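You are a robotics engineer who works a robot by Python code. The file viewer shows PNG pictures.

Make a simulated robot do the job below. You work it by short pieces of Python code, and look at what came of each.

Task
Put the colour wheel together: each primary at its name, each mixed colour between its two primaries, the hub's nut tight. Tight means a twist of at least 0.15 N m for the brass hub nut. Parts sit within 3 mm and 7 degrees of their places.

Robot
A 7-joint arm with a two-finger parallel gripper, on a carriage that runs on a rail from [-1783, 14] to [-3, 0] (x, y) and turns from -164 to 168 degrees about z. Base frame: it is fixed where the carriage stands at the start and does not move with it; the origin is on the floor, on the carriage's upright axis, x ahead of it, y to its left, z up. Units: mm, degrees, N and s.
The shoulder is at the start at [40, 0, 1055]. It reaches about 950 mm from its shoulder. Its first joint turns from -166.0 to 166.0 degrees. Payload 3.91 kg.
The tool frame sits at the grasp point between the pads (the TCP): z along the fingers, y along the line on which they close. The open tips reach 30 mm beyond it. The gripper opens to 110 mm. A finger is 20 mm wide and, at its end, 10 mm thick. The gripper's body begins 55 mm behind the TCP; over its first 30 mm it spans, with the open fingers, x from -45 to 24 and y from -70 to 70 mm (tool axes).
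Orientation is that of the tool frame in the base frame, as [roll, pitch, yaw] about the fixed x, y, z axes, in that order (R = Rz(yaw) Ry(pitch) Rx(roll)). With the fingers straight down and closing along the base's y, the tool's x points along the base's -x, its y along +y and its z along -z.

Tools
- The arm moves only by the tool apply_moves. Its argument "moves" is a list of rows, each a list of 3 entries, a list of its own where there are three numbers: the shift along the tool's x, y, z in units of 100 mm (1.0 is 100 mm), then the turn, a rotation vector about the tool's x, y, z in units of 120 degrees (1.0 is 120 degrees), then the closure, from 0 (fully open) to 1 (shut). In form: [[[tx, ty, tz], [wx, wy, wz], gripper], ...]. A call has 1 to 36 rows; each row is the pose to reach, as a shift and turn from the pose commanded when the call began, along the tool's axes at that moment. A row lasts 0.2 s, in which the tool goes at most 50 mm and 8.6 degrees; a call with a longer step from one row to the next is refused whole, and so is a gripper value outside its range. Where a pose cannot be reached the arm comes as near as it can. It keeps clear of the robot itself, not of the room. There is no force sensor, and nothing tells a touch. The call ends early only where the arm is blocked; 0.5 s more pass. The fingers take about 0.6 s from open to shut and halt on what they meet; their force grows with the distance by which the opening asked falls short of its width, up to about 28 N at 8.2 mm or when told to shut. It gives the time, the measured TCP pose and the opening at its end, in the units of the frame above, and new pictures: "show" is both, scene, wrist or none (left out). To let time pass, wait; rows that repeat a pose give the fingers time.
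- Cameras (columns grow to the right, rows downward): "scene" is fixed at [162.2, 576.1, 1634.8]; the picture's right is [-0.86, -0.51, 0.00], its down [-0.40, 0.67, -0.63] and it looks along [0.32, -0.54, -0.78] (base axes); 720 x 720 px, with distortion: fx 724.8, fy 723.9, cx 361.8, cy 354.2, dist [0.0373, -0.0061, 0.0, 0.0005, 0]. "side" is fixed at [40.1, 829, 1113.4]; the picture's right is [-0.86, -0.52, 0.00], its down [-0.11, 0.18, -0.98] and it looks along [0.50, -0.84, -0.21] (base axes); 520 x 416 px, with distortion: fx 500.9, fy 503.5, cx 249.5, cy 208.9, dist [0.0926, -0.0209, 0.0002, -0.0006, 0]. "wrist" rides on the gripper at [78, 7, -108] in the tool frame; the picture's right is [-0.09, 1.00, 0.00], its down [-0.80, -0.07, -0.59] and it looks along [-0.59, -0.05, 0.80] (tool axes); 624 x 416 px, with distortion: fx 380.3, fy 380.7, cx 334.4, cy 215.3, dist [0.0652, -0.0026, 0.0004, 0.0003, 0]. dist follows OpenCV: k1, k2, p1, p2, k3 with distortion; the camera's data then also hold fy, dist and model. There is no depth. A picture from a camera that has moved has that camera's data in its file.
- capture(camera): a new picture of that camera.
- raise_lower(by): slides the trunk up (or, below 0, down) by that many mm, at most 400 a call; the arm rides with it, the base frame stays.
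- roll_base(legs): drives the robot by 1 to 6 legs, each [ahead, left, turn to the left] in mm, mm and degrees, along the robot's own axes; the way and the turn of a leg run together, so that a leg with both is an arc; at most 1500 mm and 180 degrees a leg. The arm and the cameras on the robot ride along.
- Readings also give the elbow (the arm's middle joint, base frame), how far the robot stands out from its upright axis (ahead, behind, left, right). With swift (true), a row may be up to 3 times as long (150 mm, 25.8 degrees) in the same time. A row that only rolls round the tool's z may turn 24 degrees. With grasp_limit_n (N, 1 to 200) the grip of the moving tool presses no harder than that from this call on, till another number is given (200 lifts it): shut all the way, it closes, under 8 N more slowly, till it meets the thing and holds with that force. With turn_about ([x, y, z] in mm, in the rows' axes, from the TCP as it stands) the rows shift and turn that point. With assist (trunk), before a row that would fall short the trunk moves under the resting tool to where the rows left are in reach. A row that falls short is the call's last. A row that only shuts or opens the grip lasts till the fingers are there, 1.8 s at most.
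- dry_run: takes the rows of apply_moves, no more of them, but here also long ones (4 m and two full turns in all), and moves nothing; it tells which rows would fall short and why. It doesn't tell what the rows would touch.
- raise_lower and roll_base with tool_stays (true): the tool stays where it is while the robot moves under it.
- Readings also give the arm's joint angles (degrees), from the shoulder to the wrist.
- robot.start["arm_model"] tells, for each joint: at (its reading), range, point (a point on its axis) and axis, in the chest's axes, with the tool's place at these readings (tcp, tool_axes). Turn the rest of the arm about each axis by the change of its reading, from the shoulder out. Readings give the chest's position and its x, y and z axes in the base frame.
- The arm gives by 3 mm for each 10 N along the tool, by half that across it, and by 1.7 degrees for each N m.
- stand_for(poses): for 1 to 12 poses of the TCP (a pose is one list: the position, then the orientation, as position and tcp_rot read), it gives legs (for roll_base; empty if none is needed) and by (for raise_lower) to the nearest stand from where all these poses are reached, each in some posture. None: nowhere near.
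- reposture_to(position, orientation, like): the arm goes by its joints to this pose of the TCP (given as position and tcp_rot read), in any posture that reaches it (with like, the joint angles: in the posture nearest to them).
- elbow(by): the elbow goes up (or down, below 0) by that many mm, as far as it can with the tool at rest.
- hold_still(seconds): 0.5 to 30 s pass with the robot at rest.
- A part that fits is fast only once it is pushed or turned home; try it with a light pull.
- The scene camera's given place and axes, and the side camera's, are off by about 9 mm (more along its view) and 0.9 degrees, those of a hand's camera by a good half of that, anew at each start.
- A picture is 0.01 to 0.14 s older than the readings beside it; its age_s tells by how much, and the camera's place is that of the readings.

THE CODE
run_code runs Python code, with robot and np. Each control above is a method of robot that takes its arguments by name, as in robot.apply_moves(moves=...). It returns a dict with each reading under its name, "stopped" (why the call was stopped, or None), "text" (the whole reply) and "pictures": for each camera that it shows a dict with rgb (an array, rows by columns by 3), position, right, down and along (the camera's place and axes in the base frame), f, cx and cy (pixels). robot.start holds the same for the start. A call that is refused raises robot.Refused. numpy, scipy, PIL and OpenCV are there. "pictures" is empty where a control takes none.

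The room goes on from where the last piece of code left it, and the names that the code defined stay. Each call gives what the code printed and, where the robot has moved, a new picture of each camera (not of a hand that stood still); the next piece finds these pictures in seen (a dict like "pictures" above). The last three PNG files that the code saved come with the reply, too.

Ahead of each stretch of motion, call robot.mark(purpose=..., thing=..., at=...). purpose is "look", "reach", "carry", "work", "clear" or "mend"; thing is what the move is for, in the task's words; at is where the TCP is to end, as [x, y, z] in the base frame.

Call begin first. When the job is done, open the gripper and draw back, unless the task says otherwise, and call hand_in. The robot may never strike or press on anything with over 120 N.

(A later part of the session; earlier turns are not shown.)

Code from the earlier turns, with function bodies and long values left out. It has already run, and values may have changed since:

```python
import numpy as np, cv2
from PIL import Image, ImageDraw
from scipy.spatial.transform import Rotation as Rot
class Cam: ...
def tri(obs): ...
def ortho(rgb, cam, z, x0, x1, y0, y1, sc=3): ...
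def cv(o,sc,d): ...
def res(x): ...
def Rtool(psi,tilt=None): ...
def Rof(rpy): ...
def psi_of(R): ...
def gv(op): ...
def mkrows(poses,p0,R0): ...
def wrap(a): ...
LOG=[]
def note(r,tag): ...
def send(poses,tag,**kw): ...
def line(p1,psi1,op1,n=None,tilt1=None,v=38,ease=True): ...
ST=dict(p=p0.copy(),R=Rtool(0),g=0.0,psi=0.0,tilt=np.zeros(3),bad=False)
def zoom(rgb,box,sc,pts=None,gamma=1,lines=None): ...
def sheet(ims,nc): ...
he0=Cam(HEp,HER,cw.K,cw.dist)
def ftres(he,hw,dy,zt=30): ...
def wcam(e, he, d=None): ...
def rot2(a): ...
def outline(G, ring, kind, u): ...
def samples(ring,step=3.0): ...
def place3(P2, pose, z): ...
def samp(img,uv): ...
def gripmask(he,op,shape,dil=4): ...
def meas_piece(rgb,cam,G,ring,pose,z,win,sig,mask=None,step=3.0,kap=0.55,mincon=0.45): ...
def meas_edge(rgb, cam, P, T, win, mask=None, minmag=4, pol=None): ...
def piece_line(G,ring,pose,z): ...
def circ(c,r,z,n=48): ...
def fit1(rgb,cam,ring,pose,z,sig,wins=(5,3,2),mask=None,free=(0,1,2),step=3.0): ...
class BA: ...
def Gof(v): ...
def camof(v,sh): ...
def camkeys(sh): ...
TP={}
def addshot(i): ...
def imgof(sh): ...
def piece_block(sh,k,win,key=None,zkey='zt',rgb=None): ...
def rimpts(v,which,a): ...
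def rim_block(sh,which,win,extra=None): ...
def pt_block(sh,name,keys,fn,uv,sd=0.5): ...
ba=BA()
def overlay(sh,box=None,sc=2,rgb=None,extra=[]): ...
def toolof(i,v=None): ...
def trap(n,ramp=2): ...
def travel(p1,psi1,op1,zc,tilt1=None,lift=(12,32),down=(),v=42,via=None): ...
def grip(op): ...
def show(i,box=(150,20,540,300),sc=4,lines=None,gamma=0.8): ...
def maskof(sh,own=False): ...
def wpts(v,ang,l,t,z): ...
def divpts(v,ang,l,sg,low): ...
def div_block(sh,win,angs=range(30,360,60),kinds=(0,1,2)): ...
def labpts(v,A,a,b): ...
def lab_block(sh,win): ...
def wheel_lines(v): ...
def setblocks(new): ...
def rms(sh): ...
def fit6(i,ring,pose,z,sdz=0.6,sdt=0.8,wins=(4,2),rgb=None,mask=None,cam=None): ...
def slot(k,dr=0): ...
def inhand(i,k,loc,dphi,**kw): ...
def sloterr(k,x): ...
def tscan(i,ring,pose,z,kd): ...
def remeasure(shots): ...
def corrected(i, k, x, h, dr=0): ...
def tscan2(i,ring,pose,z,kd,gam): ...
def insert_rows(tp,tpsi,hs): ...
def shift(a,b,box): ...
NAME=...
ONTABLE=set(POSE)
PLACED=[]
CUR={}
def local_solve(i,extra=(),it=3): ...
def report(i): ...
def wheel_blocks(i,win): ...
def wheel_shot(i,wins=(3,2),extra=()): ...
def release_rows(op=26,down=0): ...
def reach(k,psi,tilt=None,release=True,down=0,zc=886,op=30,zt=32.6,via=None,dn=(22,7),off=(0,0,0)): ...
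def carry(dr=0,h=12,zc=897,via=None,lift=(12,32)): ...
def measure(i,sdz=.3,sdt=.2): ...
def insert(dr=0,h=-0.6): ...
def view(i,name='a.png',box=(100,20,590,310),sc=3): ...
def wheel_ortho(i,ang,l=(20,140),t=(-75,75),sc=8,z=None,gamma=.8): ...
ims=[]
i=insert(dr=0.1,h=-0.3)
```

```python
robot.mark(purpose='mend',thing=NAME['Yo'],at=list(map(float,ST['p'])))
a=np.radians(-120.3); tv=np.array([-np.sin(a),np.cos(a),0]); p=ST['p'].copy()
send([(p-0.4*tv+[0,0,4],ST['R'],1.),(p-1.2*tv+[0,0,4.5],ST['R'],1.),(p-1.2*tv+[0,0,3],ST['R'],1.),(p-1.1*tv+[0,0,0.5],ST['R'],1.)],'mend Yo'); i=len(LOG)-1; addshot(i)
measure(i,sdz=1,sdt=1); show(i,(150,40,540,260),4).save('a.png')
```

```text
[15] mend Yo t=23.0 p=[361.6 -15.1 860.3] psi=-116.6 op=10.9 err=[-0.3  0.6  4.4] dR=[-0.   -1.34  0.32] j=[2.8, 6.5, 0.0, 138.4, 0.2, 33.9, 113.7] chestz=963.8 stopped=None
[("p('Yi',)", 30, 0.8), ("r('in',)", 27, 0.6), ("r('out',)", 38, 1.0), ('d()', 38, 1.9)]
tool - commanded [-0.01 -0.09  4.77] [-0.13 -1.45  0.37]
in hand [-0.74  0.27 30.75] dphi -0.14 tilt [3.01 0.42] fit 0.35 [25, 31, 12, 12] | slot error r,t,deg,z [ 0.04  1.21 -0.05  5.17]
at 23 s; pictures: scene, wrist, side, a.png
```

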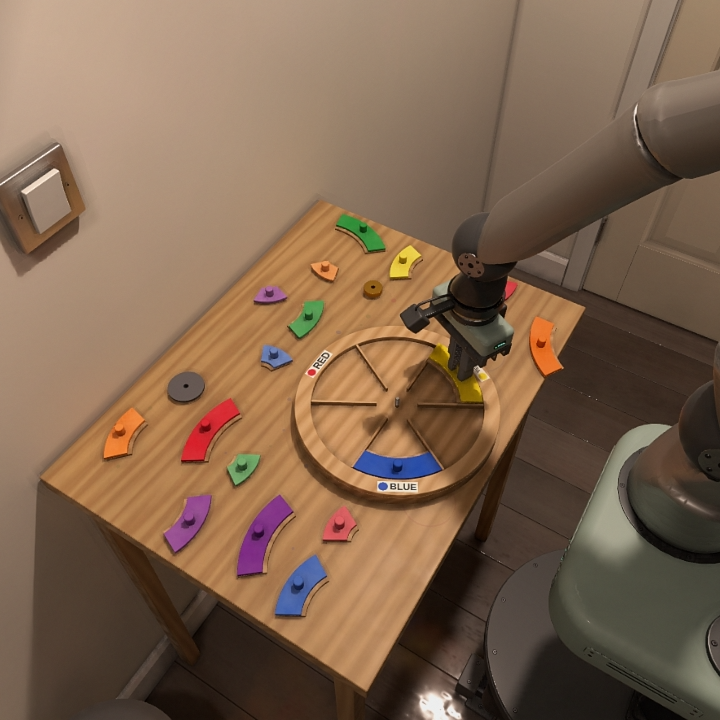

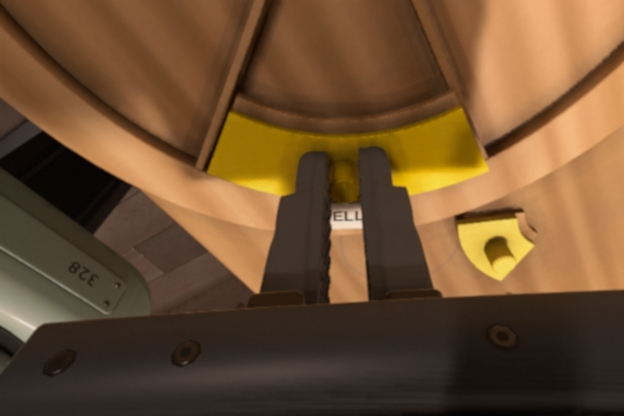

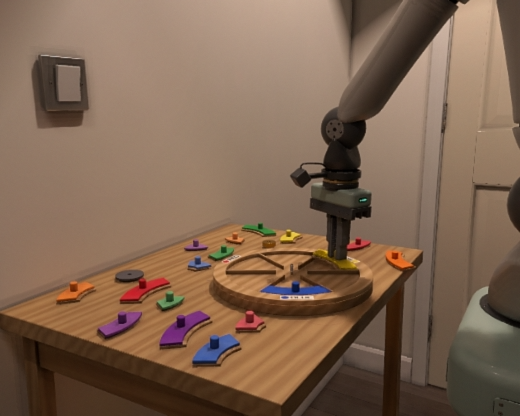

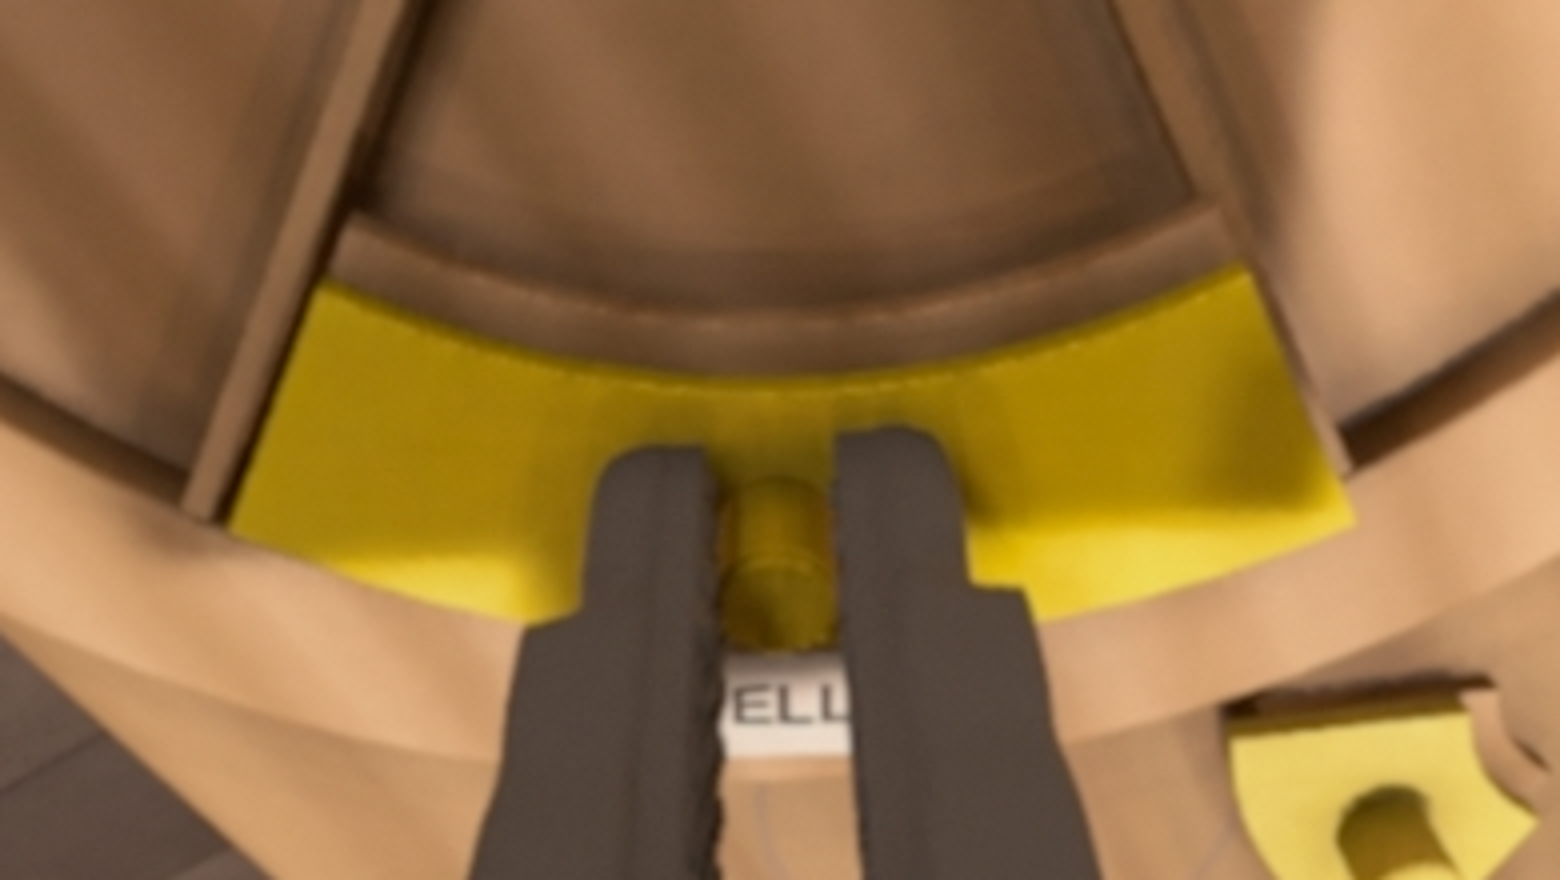

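```python
p=ST['p'].copy()
send([(p+[0,0,5],ST['R'],1.),(p+[0,0,9.5],ST['R'],1.)],'mend Yo up'); i=len(LOG)-1; addshot(i)
measure(i,sdz=.5,sdt=1); show(i,(150,40,540,260),4).save('a.png')
```

```text
[16] mend Yo up t=23.7 p=[361.8 -15.7 864.6] psi=-116.7 op=10.7 err=[-0.1 -0.  -0.8] dR=[0.13 0.04 0.23] j=[2.8, 6.4, 0.0, 137.4, 0.2, 36.2, 113.7] chestz=964.2 stopped=None
[("p('Yi',)", 30, 0.6), ("r('in',)", 28, 0.6), ("r('out',)", 40, 1.2), ('d()', 21, 1.1)]
tool - commanded [ 0.91 -0.08 -1.24] [-0.04 -0.02  0.28]
in hand [-0.72  0.04 30.72] dphi 0.04 tilt [ 0.44 -0.17] fit 0.38 [25, 31, 12, 12] | slot error r,t,deg,z [-0.1   1.08  0.03  8.68]
at 24 s; pictures: scene, wrist, side, a.png
```

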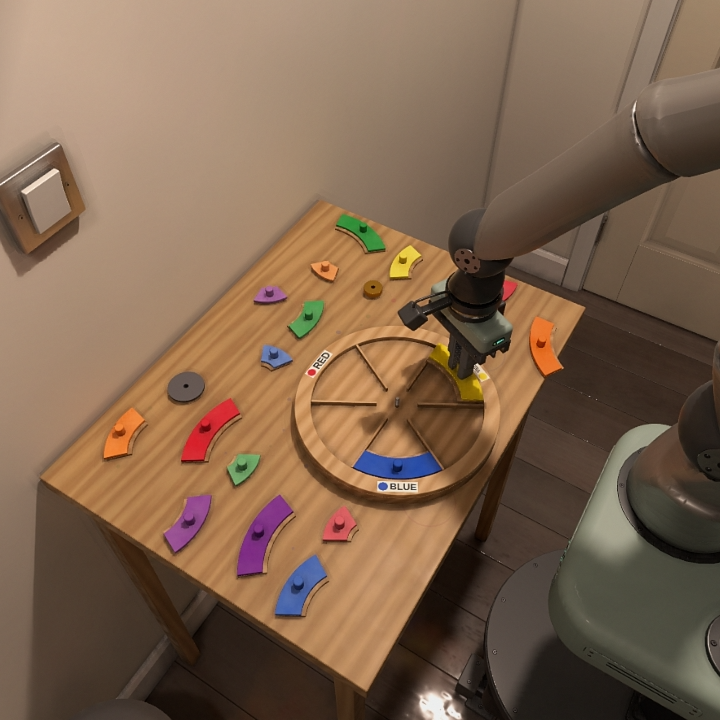

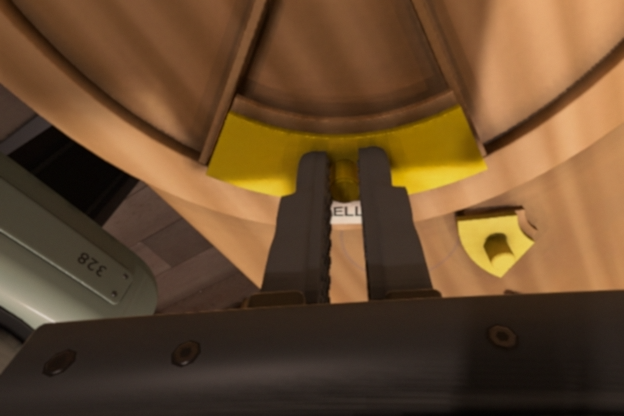

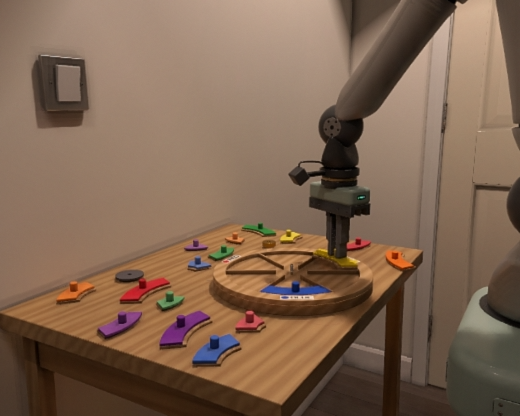

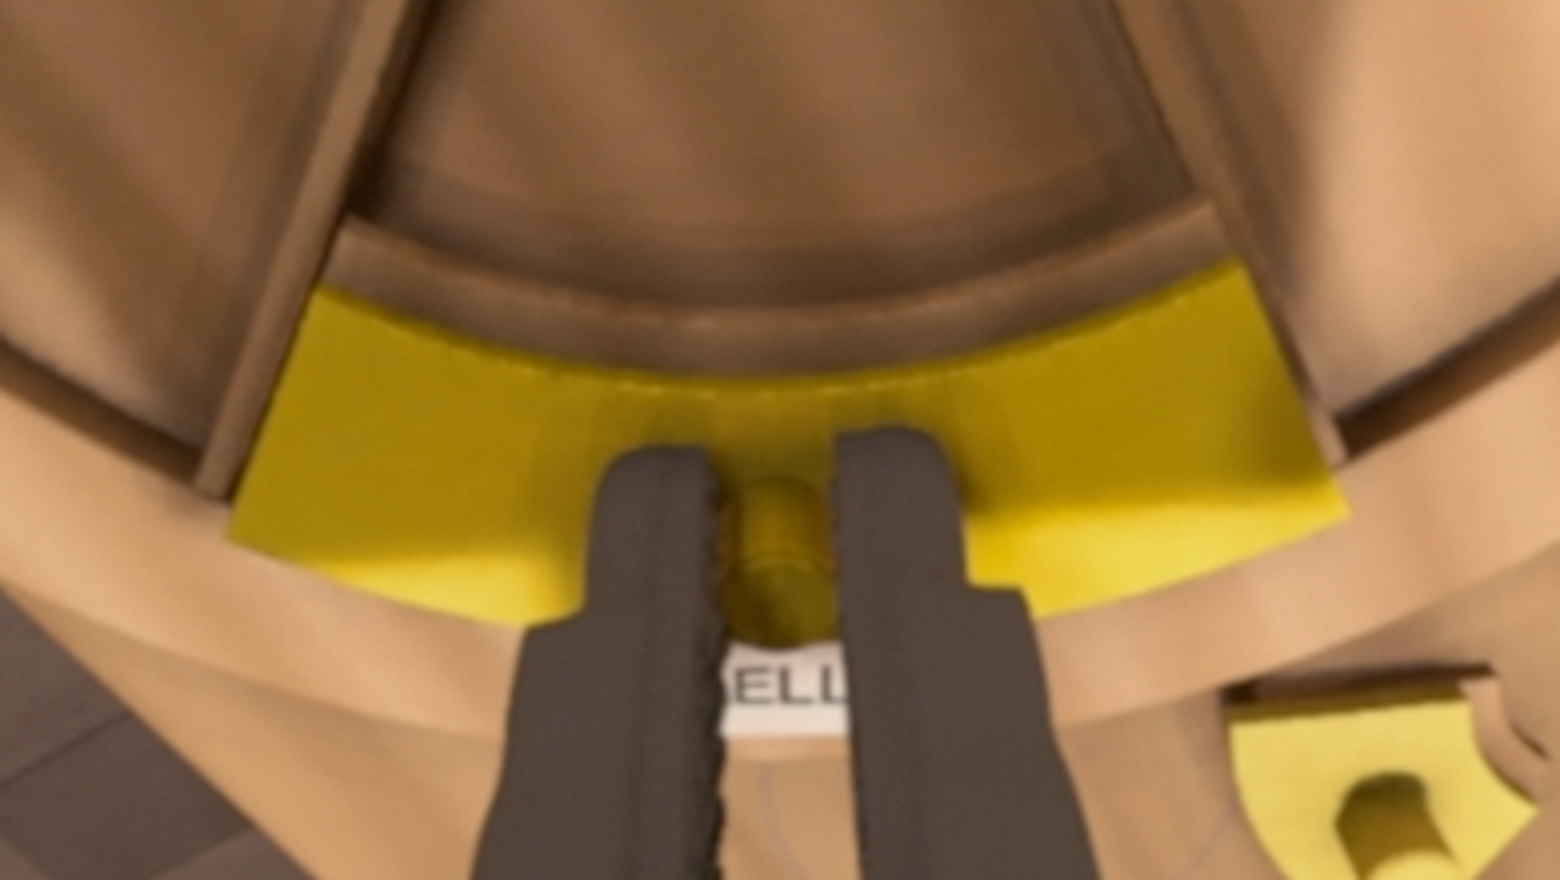

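```python
p=ST['p'].copy()
send([(p-0.9*tv+[0,0,-0.3],ST['R'],1.)],'mend Yo shift'); i=len(LOG)-1; addshot(i)
measure(i,sdz=.5,sdt=1); show(i,(150,40,540,260),4).save('a.png')
```

```text
[17] mend Yo shift t=24.2 p=[361.8 -14.5 863.5] psi=-116.7 op=10.7 err=[ 0.7  0.7 -1.6] dR=[ 0.09 -0.05  0.23] j=[2.8, 6.4, 0.0, 137.5, 0.2, 36.0, 113.6] chestz=964.3 stopped=None
[("p('Yi',)", 30, 0.9), ("r('in',)", 28, 0.7), ("r('out',)", 40, 0.9), ('d()', 39, 1.9)]
tool - commanded [ 1.15 -0.83 -1.17] [-0.11 -0.21  0.4 ]
in hand [-7.500e-01  1.000e-02  3.073e+01] dphi 0.08 tilt [ 0.64 -0.01] fit 0.22 [25, 31, 12, 12] | slot error r,t,deg,z [0.45 0.84 0.18 8.44]
at 24 s; pictures: scene, wrist, side, a.png
```

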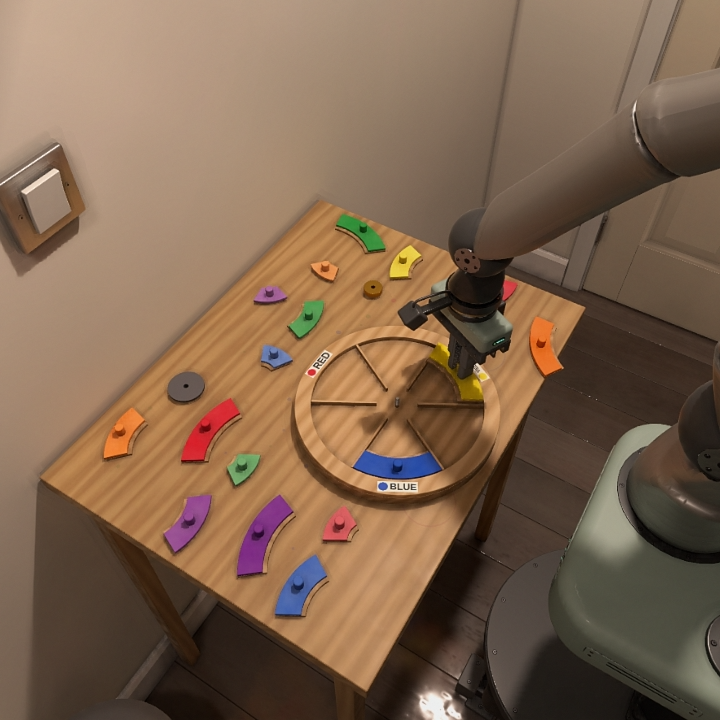

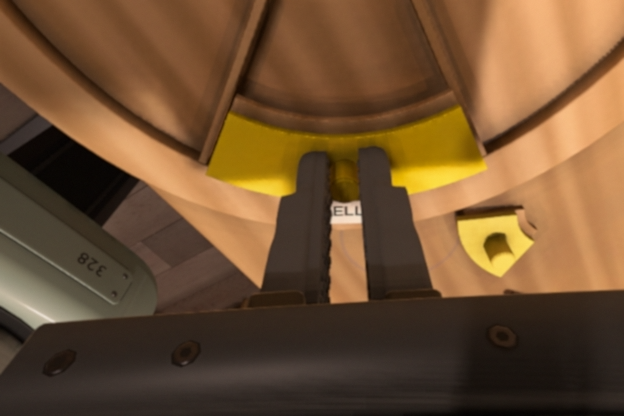

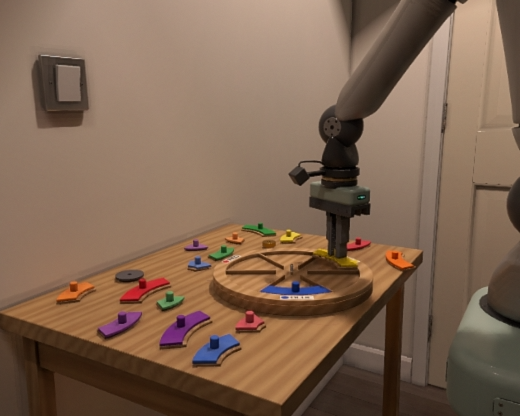

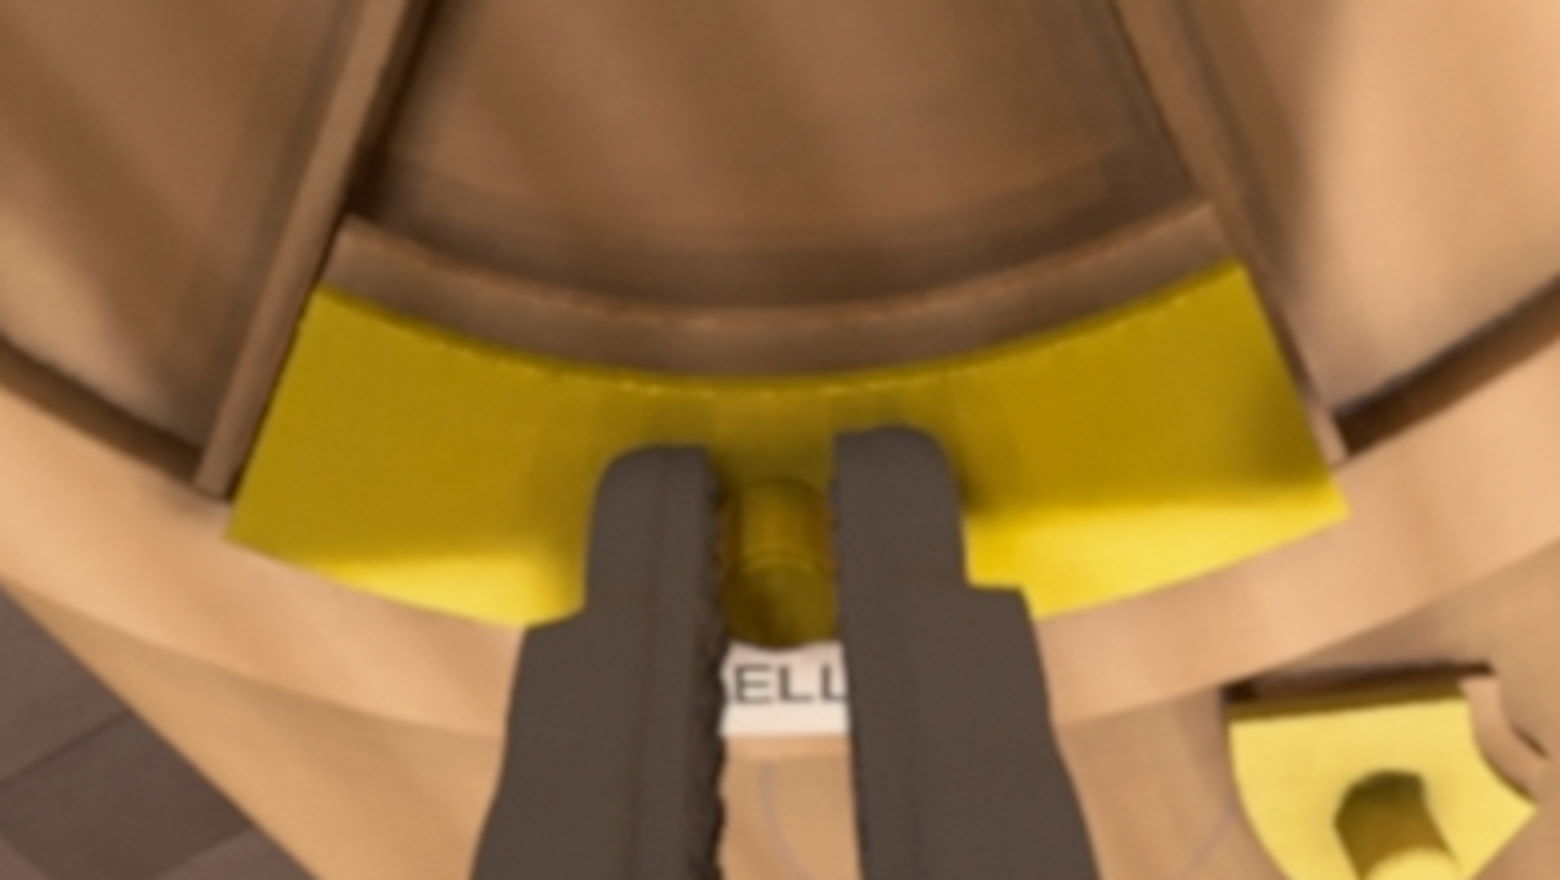

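```python
p=ST['p'].copy()
send([(p+[-0.8,0.7,0],ST['R'],1.)],'mend Yo shift2'); i=len(LOG)-1; addshot(i)
measure(i,sdz=.5,sdt=1); show(i,(150,40,540,260),4).save('a.png')
```

```text
[18] mend Yo shift2 t=24.7 p=[361.8 -14.3 864.5] psi=-116.7 op=10.7 err=[ 1.5  0.2 -0.6] dR=[0.13 0.04 0.23] j=[2.7, 6.3, 0.0, 137.7, 0.2, 36.0, 113.9] chestz=964.3 stopped=None
[("p('Yi',)", 30, 0.6), ("r('in',)", 27, 0.7), ("r('out',)", 39, 1.1), ('d()', 21, 1.0)]
tool - commanded [ 1.19 -0.64 -1.21] [-0.08 -0.02  0.26]
in hand [-0.7   0.04 30.65] dphi 0.12 tilt [ 0.48 -0.05] fit 0.25 [25, 31, 12, 12] | slot error r,t,deg,z [ 0.05 -0.33  0.09  8.49]
at 25 s; pictures: scene, wrist, side, a.png
```

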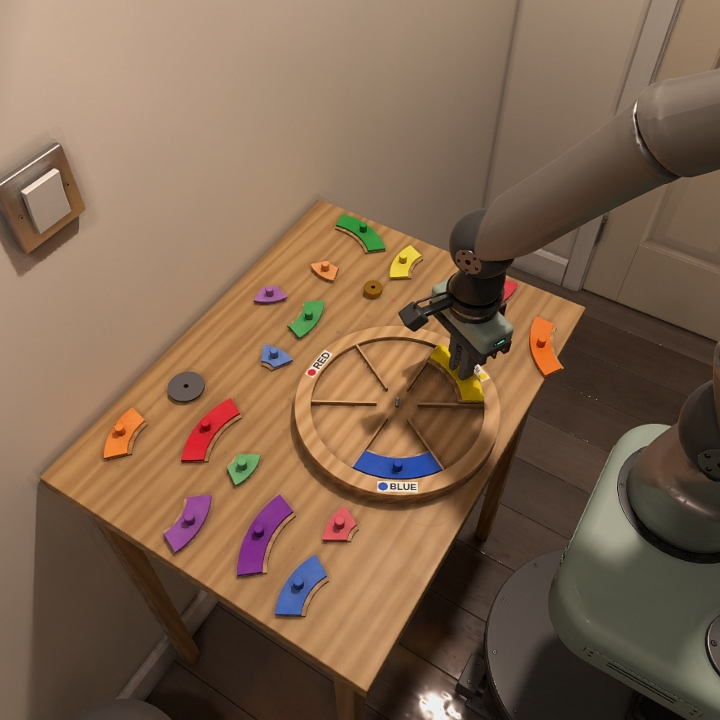

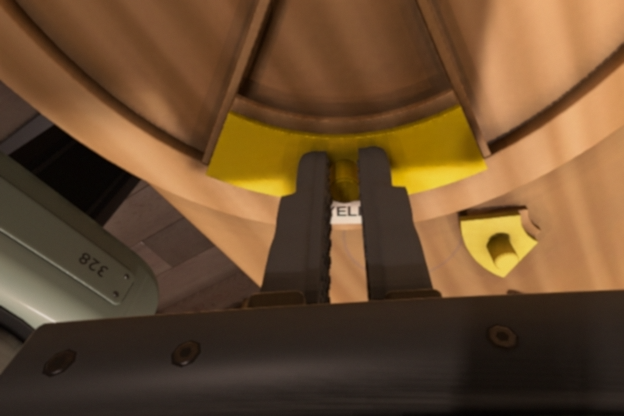

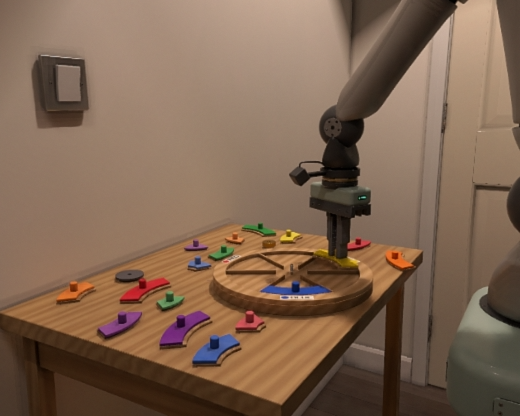

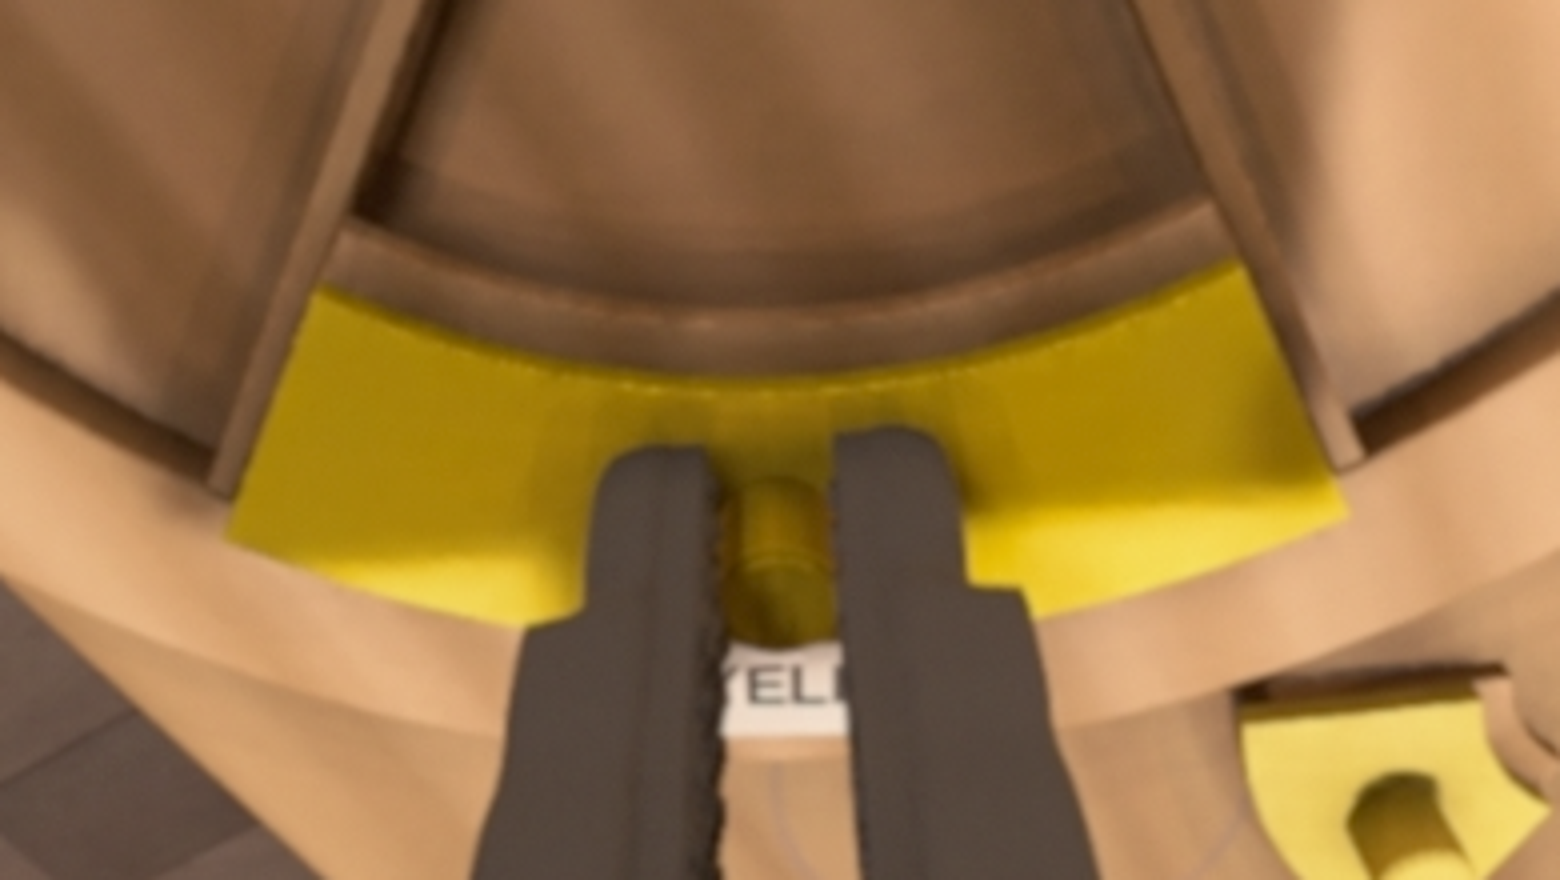

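```python
p=ST['p'].copy()
robot.mark(purpose='carry',thing=NAME['Yo'],at=list(map(float,p-[0,0,10])))
send([(p+[0,0,-d],ST['R'],1.) for d in (2.5,6.5,10.2)],'in Yo'); i=len(LOG)-1; addshot(i)
measure(i,sdz=.5,sdt=1); show(i,(150,40,540,260),4).save('a.png')
```

```text
[19] in Yo t=25.4 p=[362.3 -14.9 856.5] psi=-116.6 op=10.7 err=[ 2.  -0.4  1.6] dR=[ 0.09 -0.05  0.33] j=[2.6, 7.4, 0.0, 138.2, 0.0, 34.4, 114.0] chestz=964.4 stopped=None
[("p('Yi',)", 22, 2.5), ('d()', 22, 1.6)]
tool - commanded [ 0.38 -0.39 -0.31] [-0.01 -0.08  0.33]
in hand [-7.300e-01 -3.000e-02  3.075e+01] dphi -0.5 tilt [ 0.08 -0.25] fit 0.41 [25, 33, 12, 12] | slot error r,t,deg,z [ 0.22 -1.22 -0.45 -0.92]
at 25 s; pictures: scene, wrist, side, a.png
```

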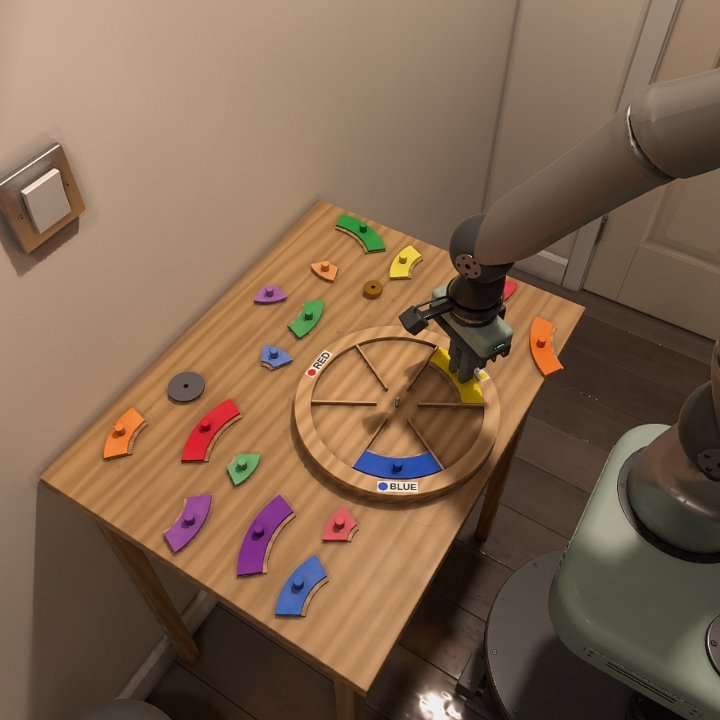

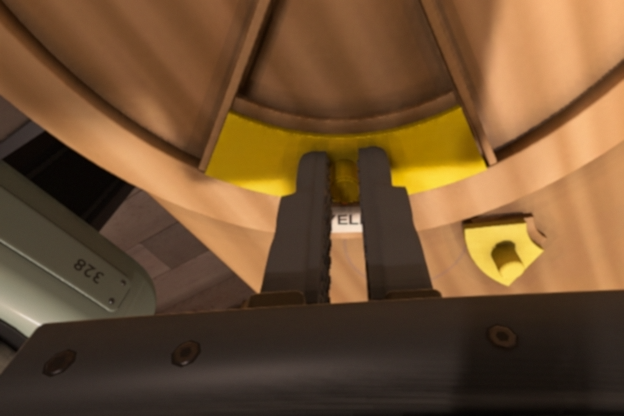

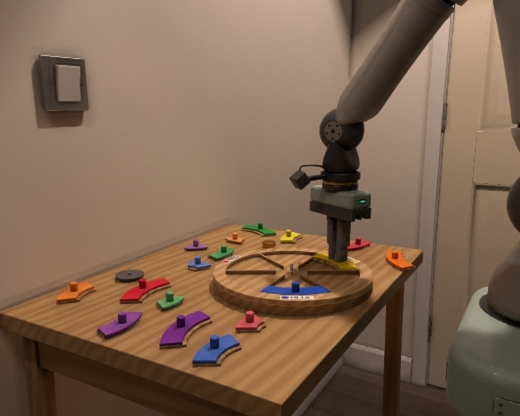

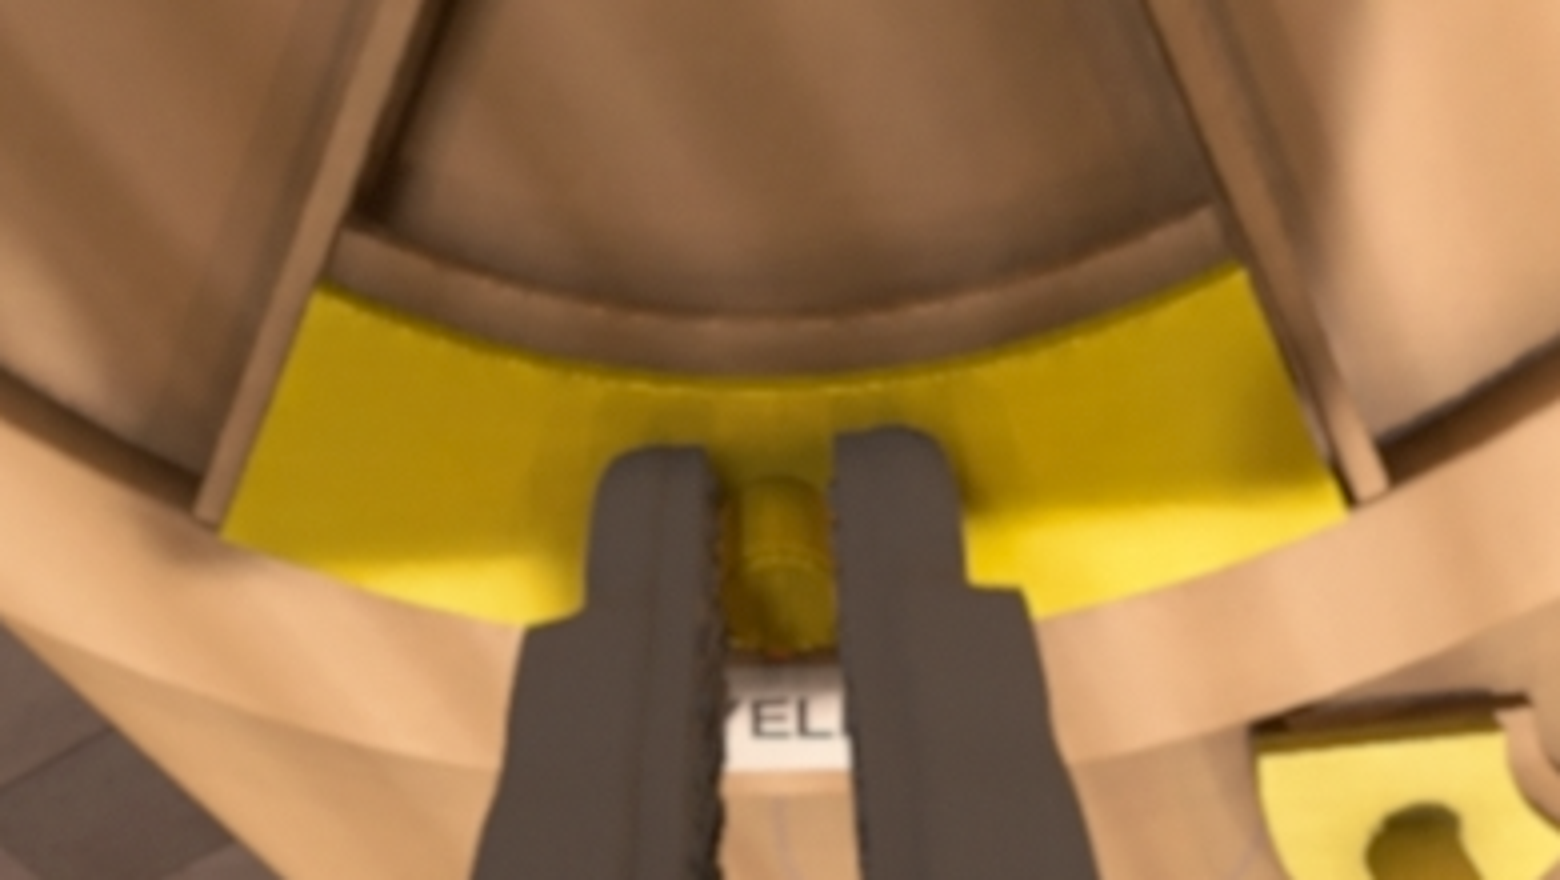

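```python
lib10=r'''
def addshot(i):
    e=LOG[i]; c=Cam.of(e['pics']['wrist']); Rt=c.R@he0.R.T; pt=c.pos-Rt@he0.pos
    TP[i]=((pt+e['p'])/2,Rot.from_matrix([Rt,e['R']]).mean().as_matrix())
    ba.add('d%d'%i,np.zeros(6),[.7,.7,.7,.09,.09,.09])
def azim(p): return np.degrees(np.arctan2(p[1],p[0]-40))
def slant(p,psi,p_from,psi_from):
    # per mm of height: sideways offset and yaw offset of the slow last stretch (every joint keeps its direction)
    a=np.radians(azim(p)); rh=np.array([np.cos(a),np.sin(a),0]); th=np.array([-np.sin(a),np.cos(a),0])
    s=1 if azim(p)>=azim(p_from) else -1
    s7=1 if (azim(p)-azim(p_from))-(psi-psi_from)>=0 else -1
    daz=s*np.degrees(0.24/np.hypot(p[0]-40,p[1]))
    return 0.22*rh-0.24*s*th+[0,0,1], -(daz-0.1*s7), 0.5*s*th-0.4*rh
def carry(dr=0,zc=899,via=None,lift=(12,32),da=None):
    k=CUR['k']; s_=slot(k,dr); da=wrap(s_[2]-ba.v[k][2]) if da is None else da
    psi=ST['psi']+da; tilt=np.r_[rot2(da)@ST['tilt'][:2],0]; R=Rtool(psi,tilt)
    loc=CUR['loc']*[1,0,1]; CUR['loc']=loc
    ent=np.r_[s_[:2],ba.v['rim'][2]+8.9]-R@loc
    dv,dp,lag=slant(ent,psi,ST['p'],ST['psi']); ent=ent+lag
    ONTABLE.discard(k)
    robot.mark(purpose='carry',thing=NAME[k],at=list(map(float,ent-[0,0,9])))
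    zc=max(zc,ent[2]+30)
    ps=grip(0)+travel(ent+25*dv,psi+25*dp,0,zc,tilt,lift=lift,via=via)
    ps+=[(ent+l*dv,Rtool(psi+l*dp,tilt),1.0) for l in (16.5,11,8.3)]; ST['psi']=psi+8.3*dp
    d=robot.dry_run(moves=mkrows(ps[-36:],ST['p'],ST['R']))['text']
    if 'every row' not in d: print('DRY',d); raise SystemExit
    CUR['dv']=dv
    send(ps,'hover '+k); i=len(LOG)-1; addshot(i); return measure(i)
def measure(i,sdz=.3,sdt=.2):
    k=CUR['k']
    inhand(i,k,CUR['loc'],CUR['dphi'],sdz=sdz,sdt=sdt); wheel_shot(i,(6,4,2.5,2)); report(i)
    x,sd,n=inhand(i,k,CUR['loc'],CUR['dphi'],sdz=sdz,sdt=sdt); p,R=toolof(i)
    print('in hand',(R.T@(x[[0,1,5]]-p)).round(2),'dphi',round(wrap(x[2]-psi_of(R)-CUR['dphi']),2),'tilt',x[3:5].round(2),'fit',round(sd,2),n,'| slot error r,t,deg,z',sloterr(k,x).round(2))
    CUR.update(x=x,i=i); return i
def to_entry(dr=0,h=9.6,dt=0):
    k=CUR['k']; i=CUR['i']; x=CUR['x']; p,R=toolof(i)
    CUR['loc']=R.T@(x[[0,1,5]]-p); CUR['dphi']=x[2]-psi_of(R)
    tp,tpsi=corrected(i,k,x,h,dr); p0,psi0=ST['p'].copy(),ST['psi']
    a=np.radians(slot(k)[2]); tp=tp+dt*np.array([-np.sin(a),np.cos(a),0])
    a=np.radians(azim(tp)); d=tp-p0
    print('step: outward %.2f sideways %.2f down %.2f yaw %.2f'%(d@[np.cos(a),np.sin(a),0],d@[-np.sin(a),np.cos(a),0],-d[2],tpsi-psi0),'planned sideways %.2f'%(-8*CUR['dv']@[-np.sin(a),np.cos(a),0]))
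    ST['psi']=tpsi
    return [(p0+d*u,Rtool(psi0+(tpsi-psi0)*u,ST['tilt']),1.0) for u in (0.6,1)]
def entry(**kw):
    send(to_entry(**kw),'entry '+CUR['k']); i=len(LOG)-1; addshot(i); return measure(i)
def sink(rows=None,h0=None,over=0.9,d=(0,0)):
    rows=list(rows or []); p,R=(rows[-1][0],rows[-1][1]) if rows else (ST['p'],ST['R'])
    H=(sloterr(CUR['k'],CUR['x'])[3] if h0 is None else h0)-0.6+over
    rows+=[(p+[d[0],d[1],-H*u],R,1.0) for u in (0.28,0.68,1)]
    send(rows,'in '+CUR['k']); i=len(LOG)-1; addshot(i); return measure(i,sdz=.6,sdt=.6)
def insert(**kw): return sink(to_entry(**kw),9.6)
'''
open('lib10.py','w').write(lib10); exec(lib10)
ba.blocks=[b for b in ba.blocks if not(len(b[0])>1 and b[0][1] in (14,15,16,17,19))]
addshot(19); measure(19,sdz=.6,sdt=.6)
i=reach('Oo',5,zt=33.3); view(i)
```

```text
[("p('Yi',)", 30, 0.7), ("r('in',)", 25, 0.9), ("r('out',)", 37, 1.1), ('d()', 24, 1.6)]
tool - commanded [ 0.76 -0.54  2.7 ] [ 0.02 -0.04  0.34]
in hand [-7.300e-01 -3.000e-02  3.076e+01] dphi -0.49 tilt [ 0.04 -0.19] fit 0.41 [25, 33, 12, 12] | slot error r,t,deg,z [ 0.16 -0.84 -0.44  2.08]
[20] let go Yo t=26.0 p=[359.8 -14.3 856.4] psi=-116.9 op=25.6 err=[-0.5  0.2  1.5] dR=[-0.   -0.    0.03] j=[2.5, 7.4, 0.0, 138.3, 0.0, 34.3, 114.5] chestz=964.3 stopped=None
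[21] grasp Oo t=30.3 p=[ 290.6 -139.1  839.2] psi=5.1 op=30.0 err=[ 0.4 -0.8 -1.3] dR=[0.2  0.02 0.1 ] j=[17.0, 5.8, -12.6, 144.7, 3.0, 29.8, -37.2] chestz=964.3 stopped=None
[("p('Oo',)", 50, 0.6), ("p('Rm',)", 9, 1.6), ('l()', 6, 0.7)]
tool - commanded [ 0.26 -0.71 -0.06] [ 0.21 -0.01  0.17]
knob in tool [3.000e-02 2.300e-01 3.324e+01] phi 29.13
at 30 s; pictures: scene, wrist, side, a.png
```

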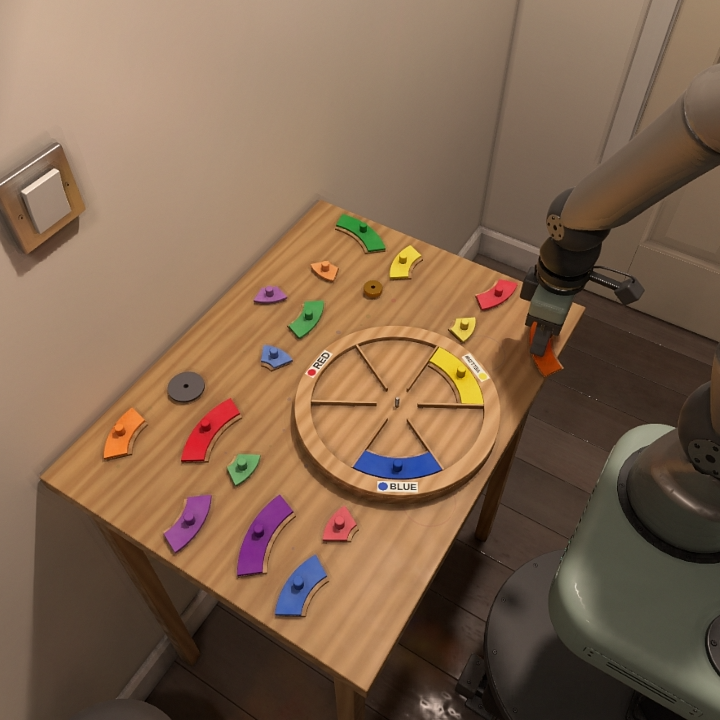

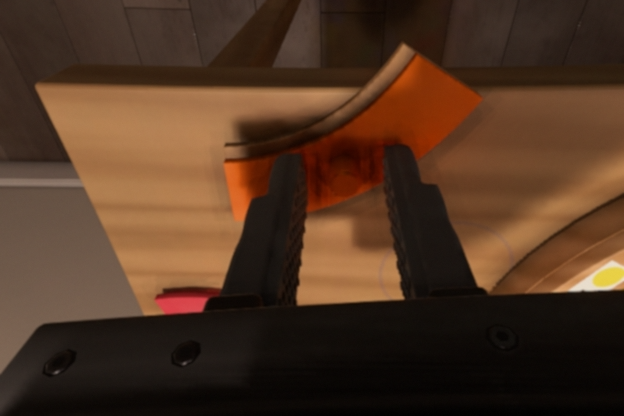

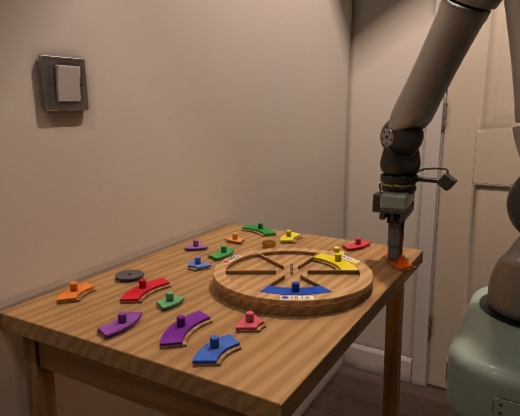

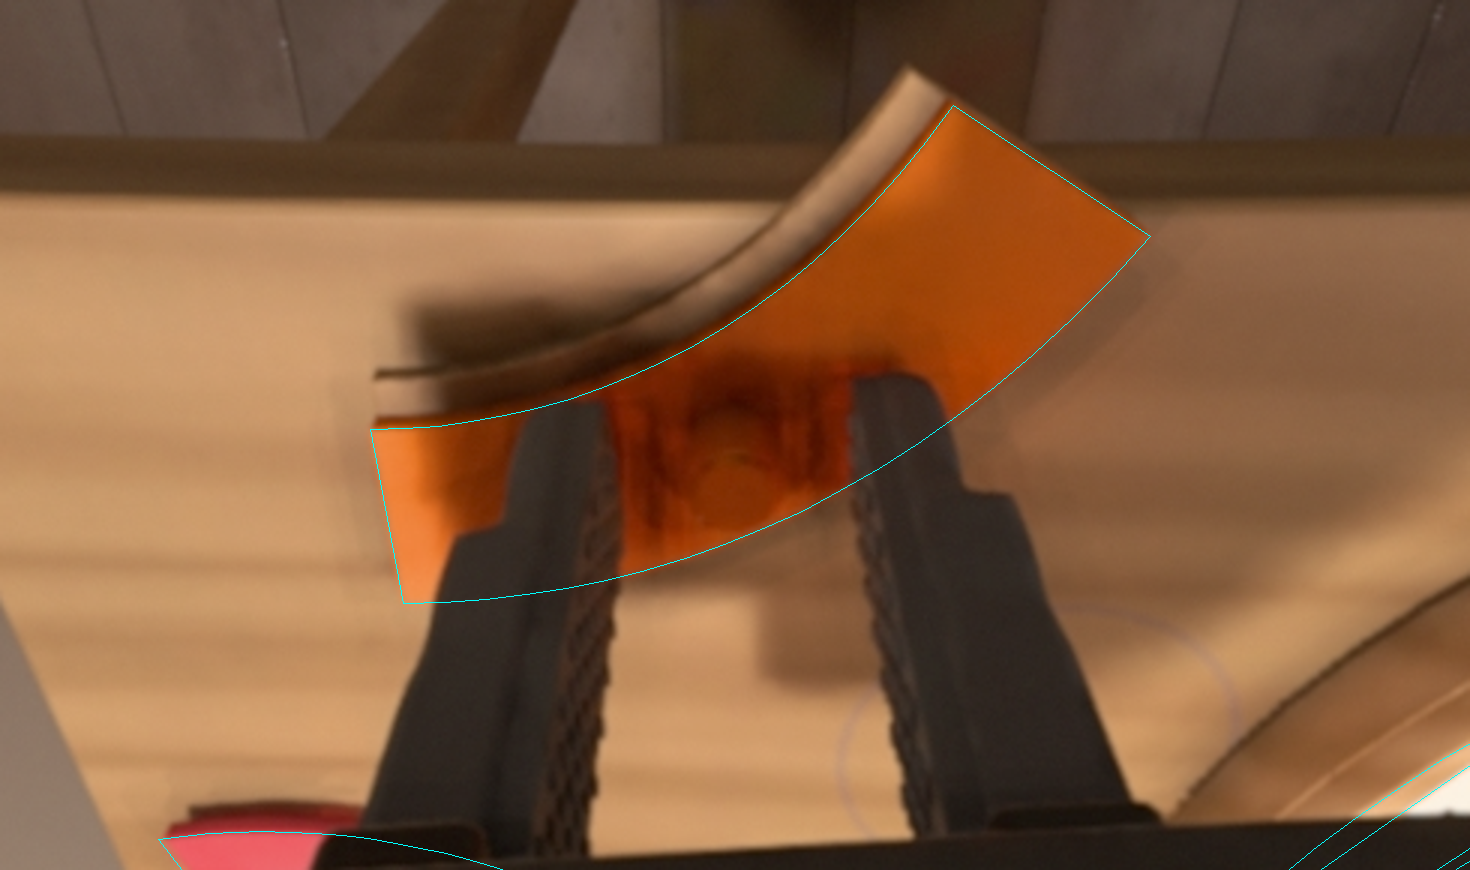

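```python
a=LOG[18]['pics']['side']['rgb']
for j in (13,16,19,20):
    sh=shift(a,LOG[j]['pics']['side']['rgb'],(312,180,372,218)); print(j,sh, 'mm',(-sh[1]*((LOG[18]['p']+[0,0,75]-camof(ba.v,'side').pos)@camof(ba.v,'side').R[:,2])/503.5/0.977).round(2))
def tray_check(j=-1,keys=None,save='b.png'):
    v=ba.v; G=Gof(v); L1=[];L2=[]
    for k in keys or PLACED:
        s_=slot(k); z=v['rim'][2]+0.5
        cur=[piece_line(G,k[1],s_,z),circ(s_,6,z+G['kh'])]
        L1+=[camof(v,'scene').proj(P) for P in cur]; L2+=[camof(v,'side').proj(cur[1])]
    A=zoom(LOG[j]['pics']['scene']['rgb'],(290,320,510,500),7,lines=L1); B=zoom(LOG[j]['pics']['side']['rgb'],(210,240,375,305),9,lines=L2)
    C=Image.new('RGB',(1540,1260+585)); C.paste(A,(0,0)); C.paste(B,(0,1260)); C.save(save)
tray_check()
```

```text
13 [-0.42 -2.12] mm 3.89
16 [-0.66 -0.36] mm 0.66
19 [0.22 3.62] mm -6.64
20 [0.23 4.91] mm -9.0
at 30 s; pictures: b.png
```

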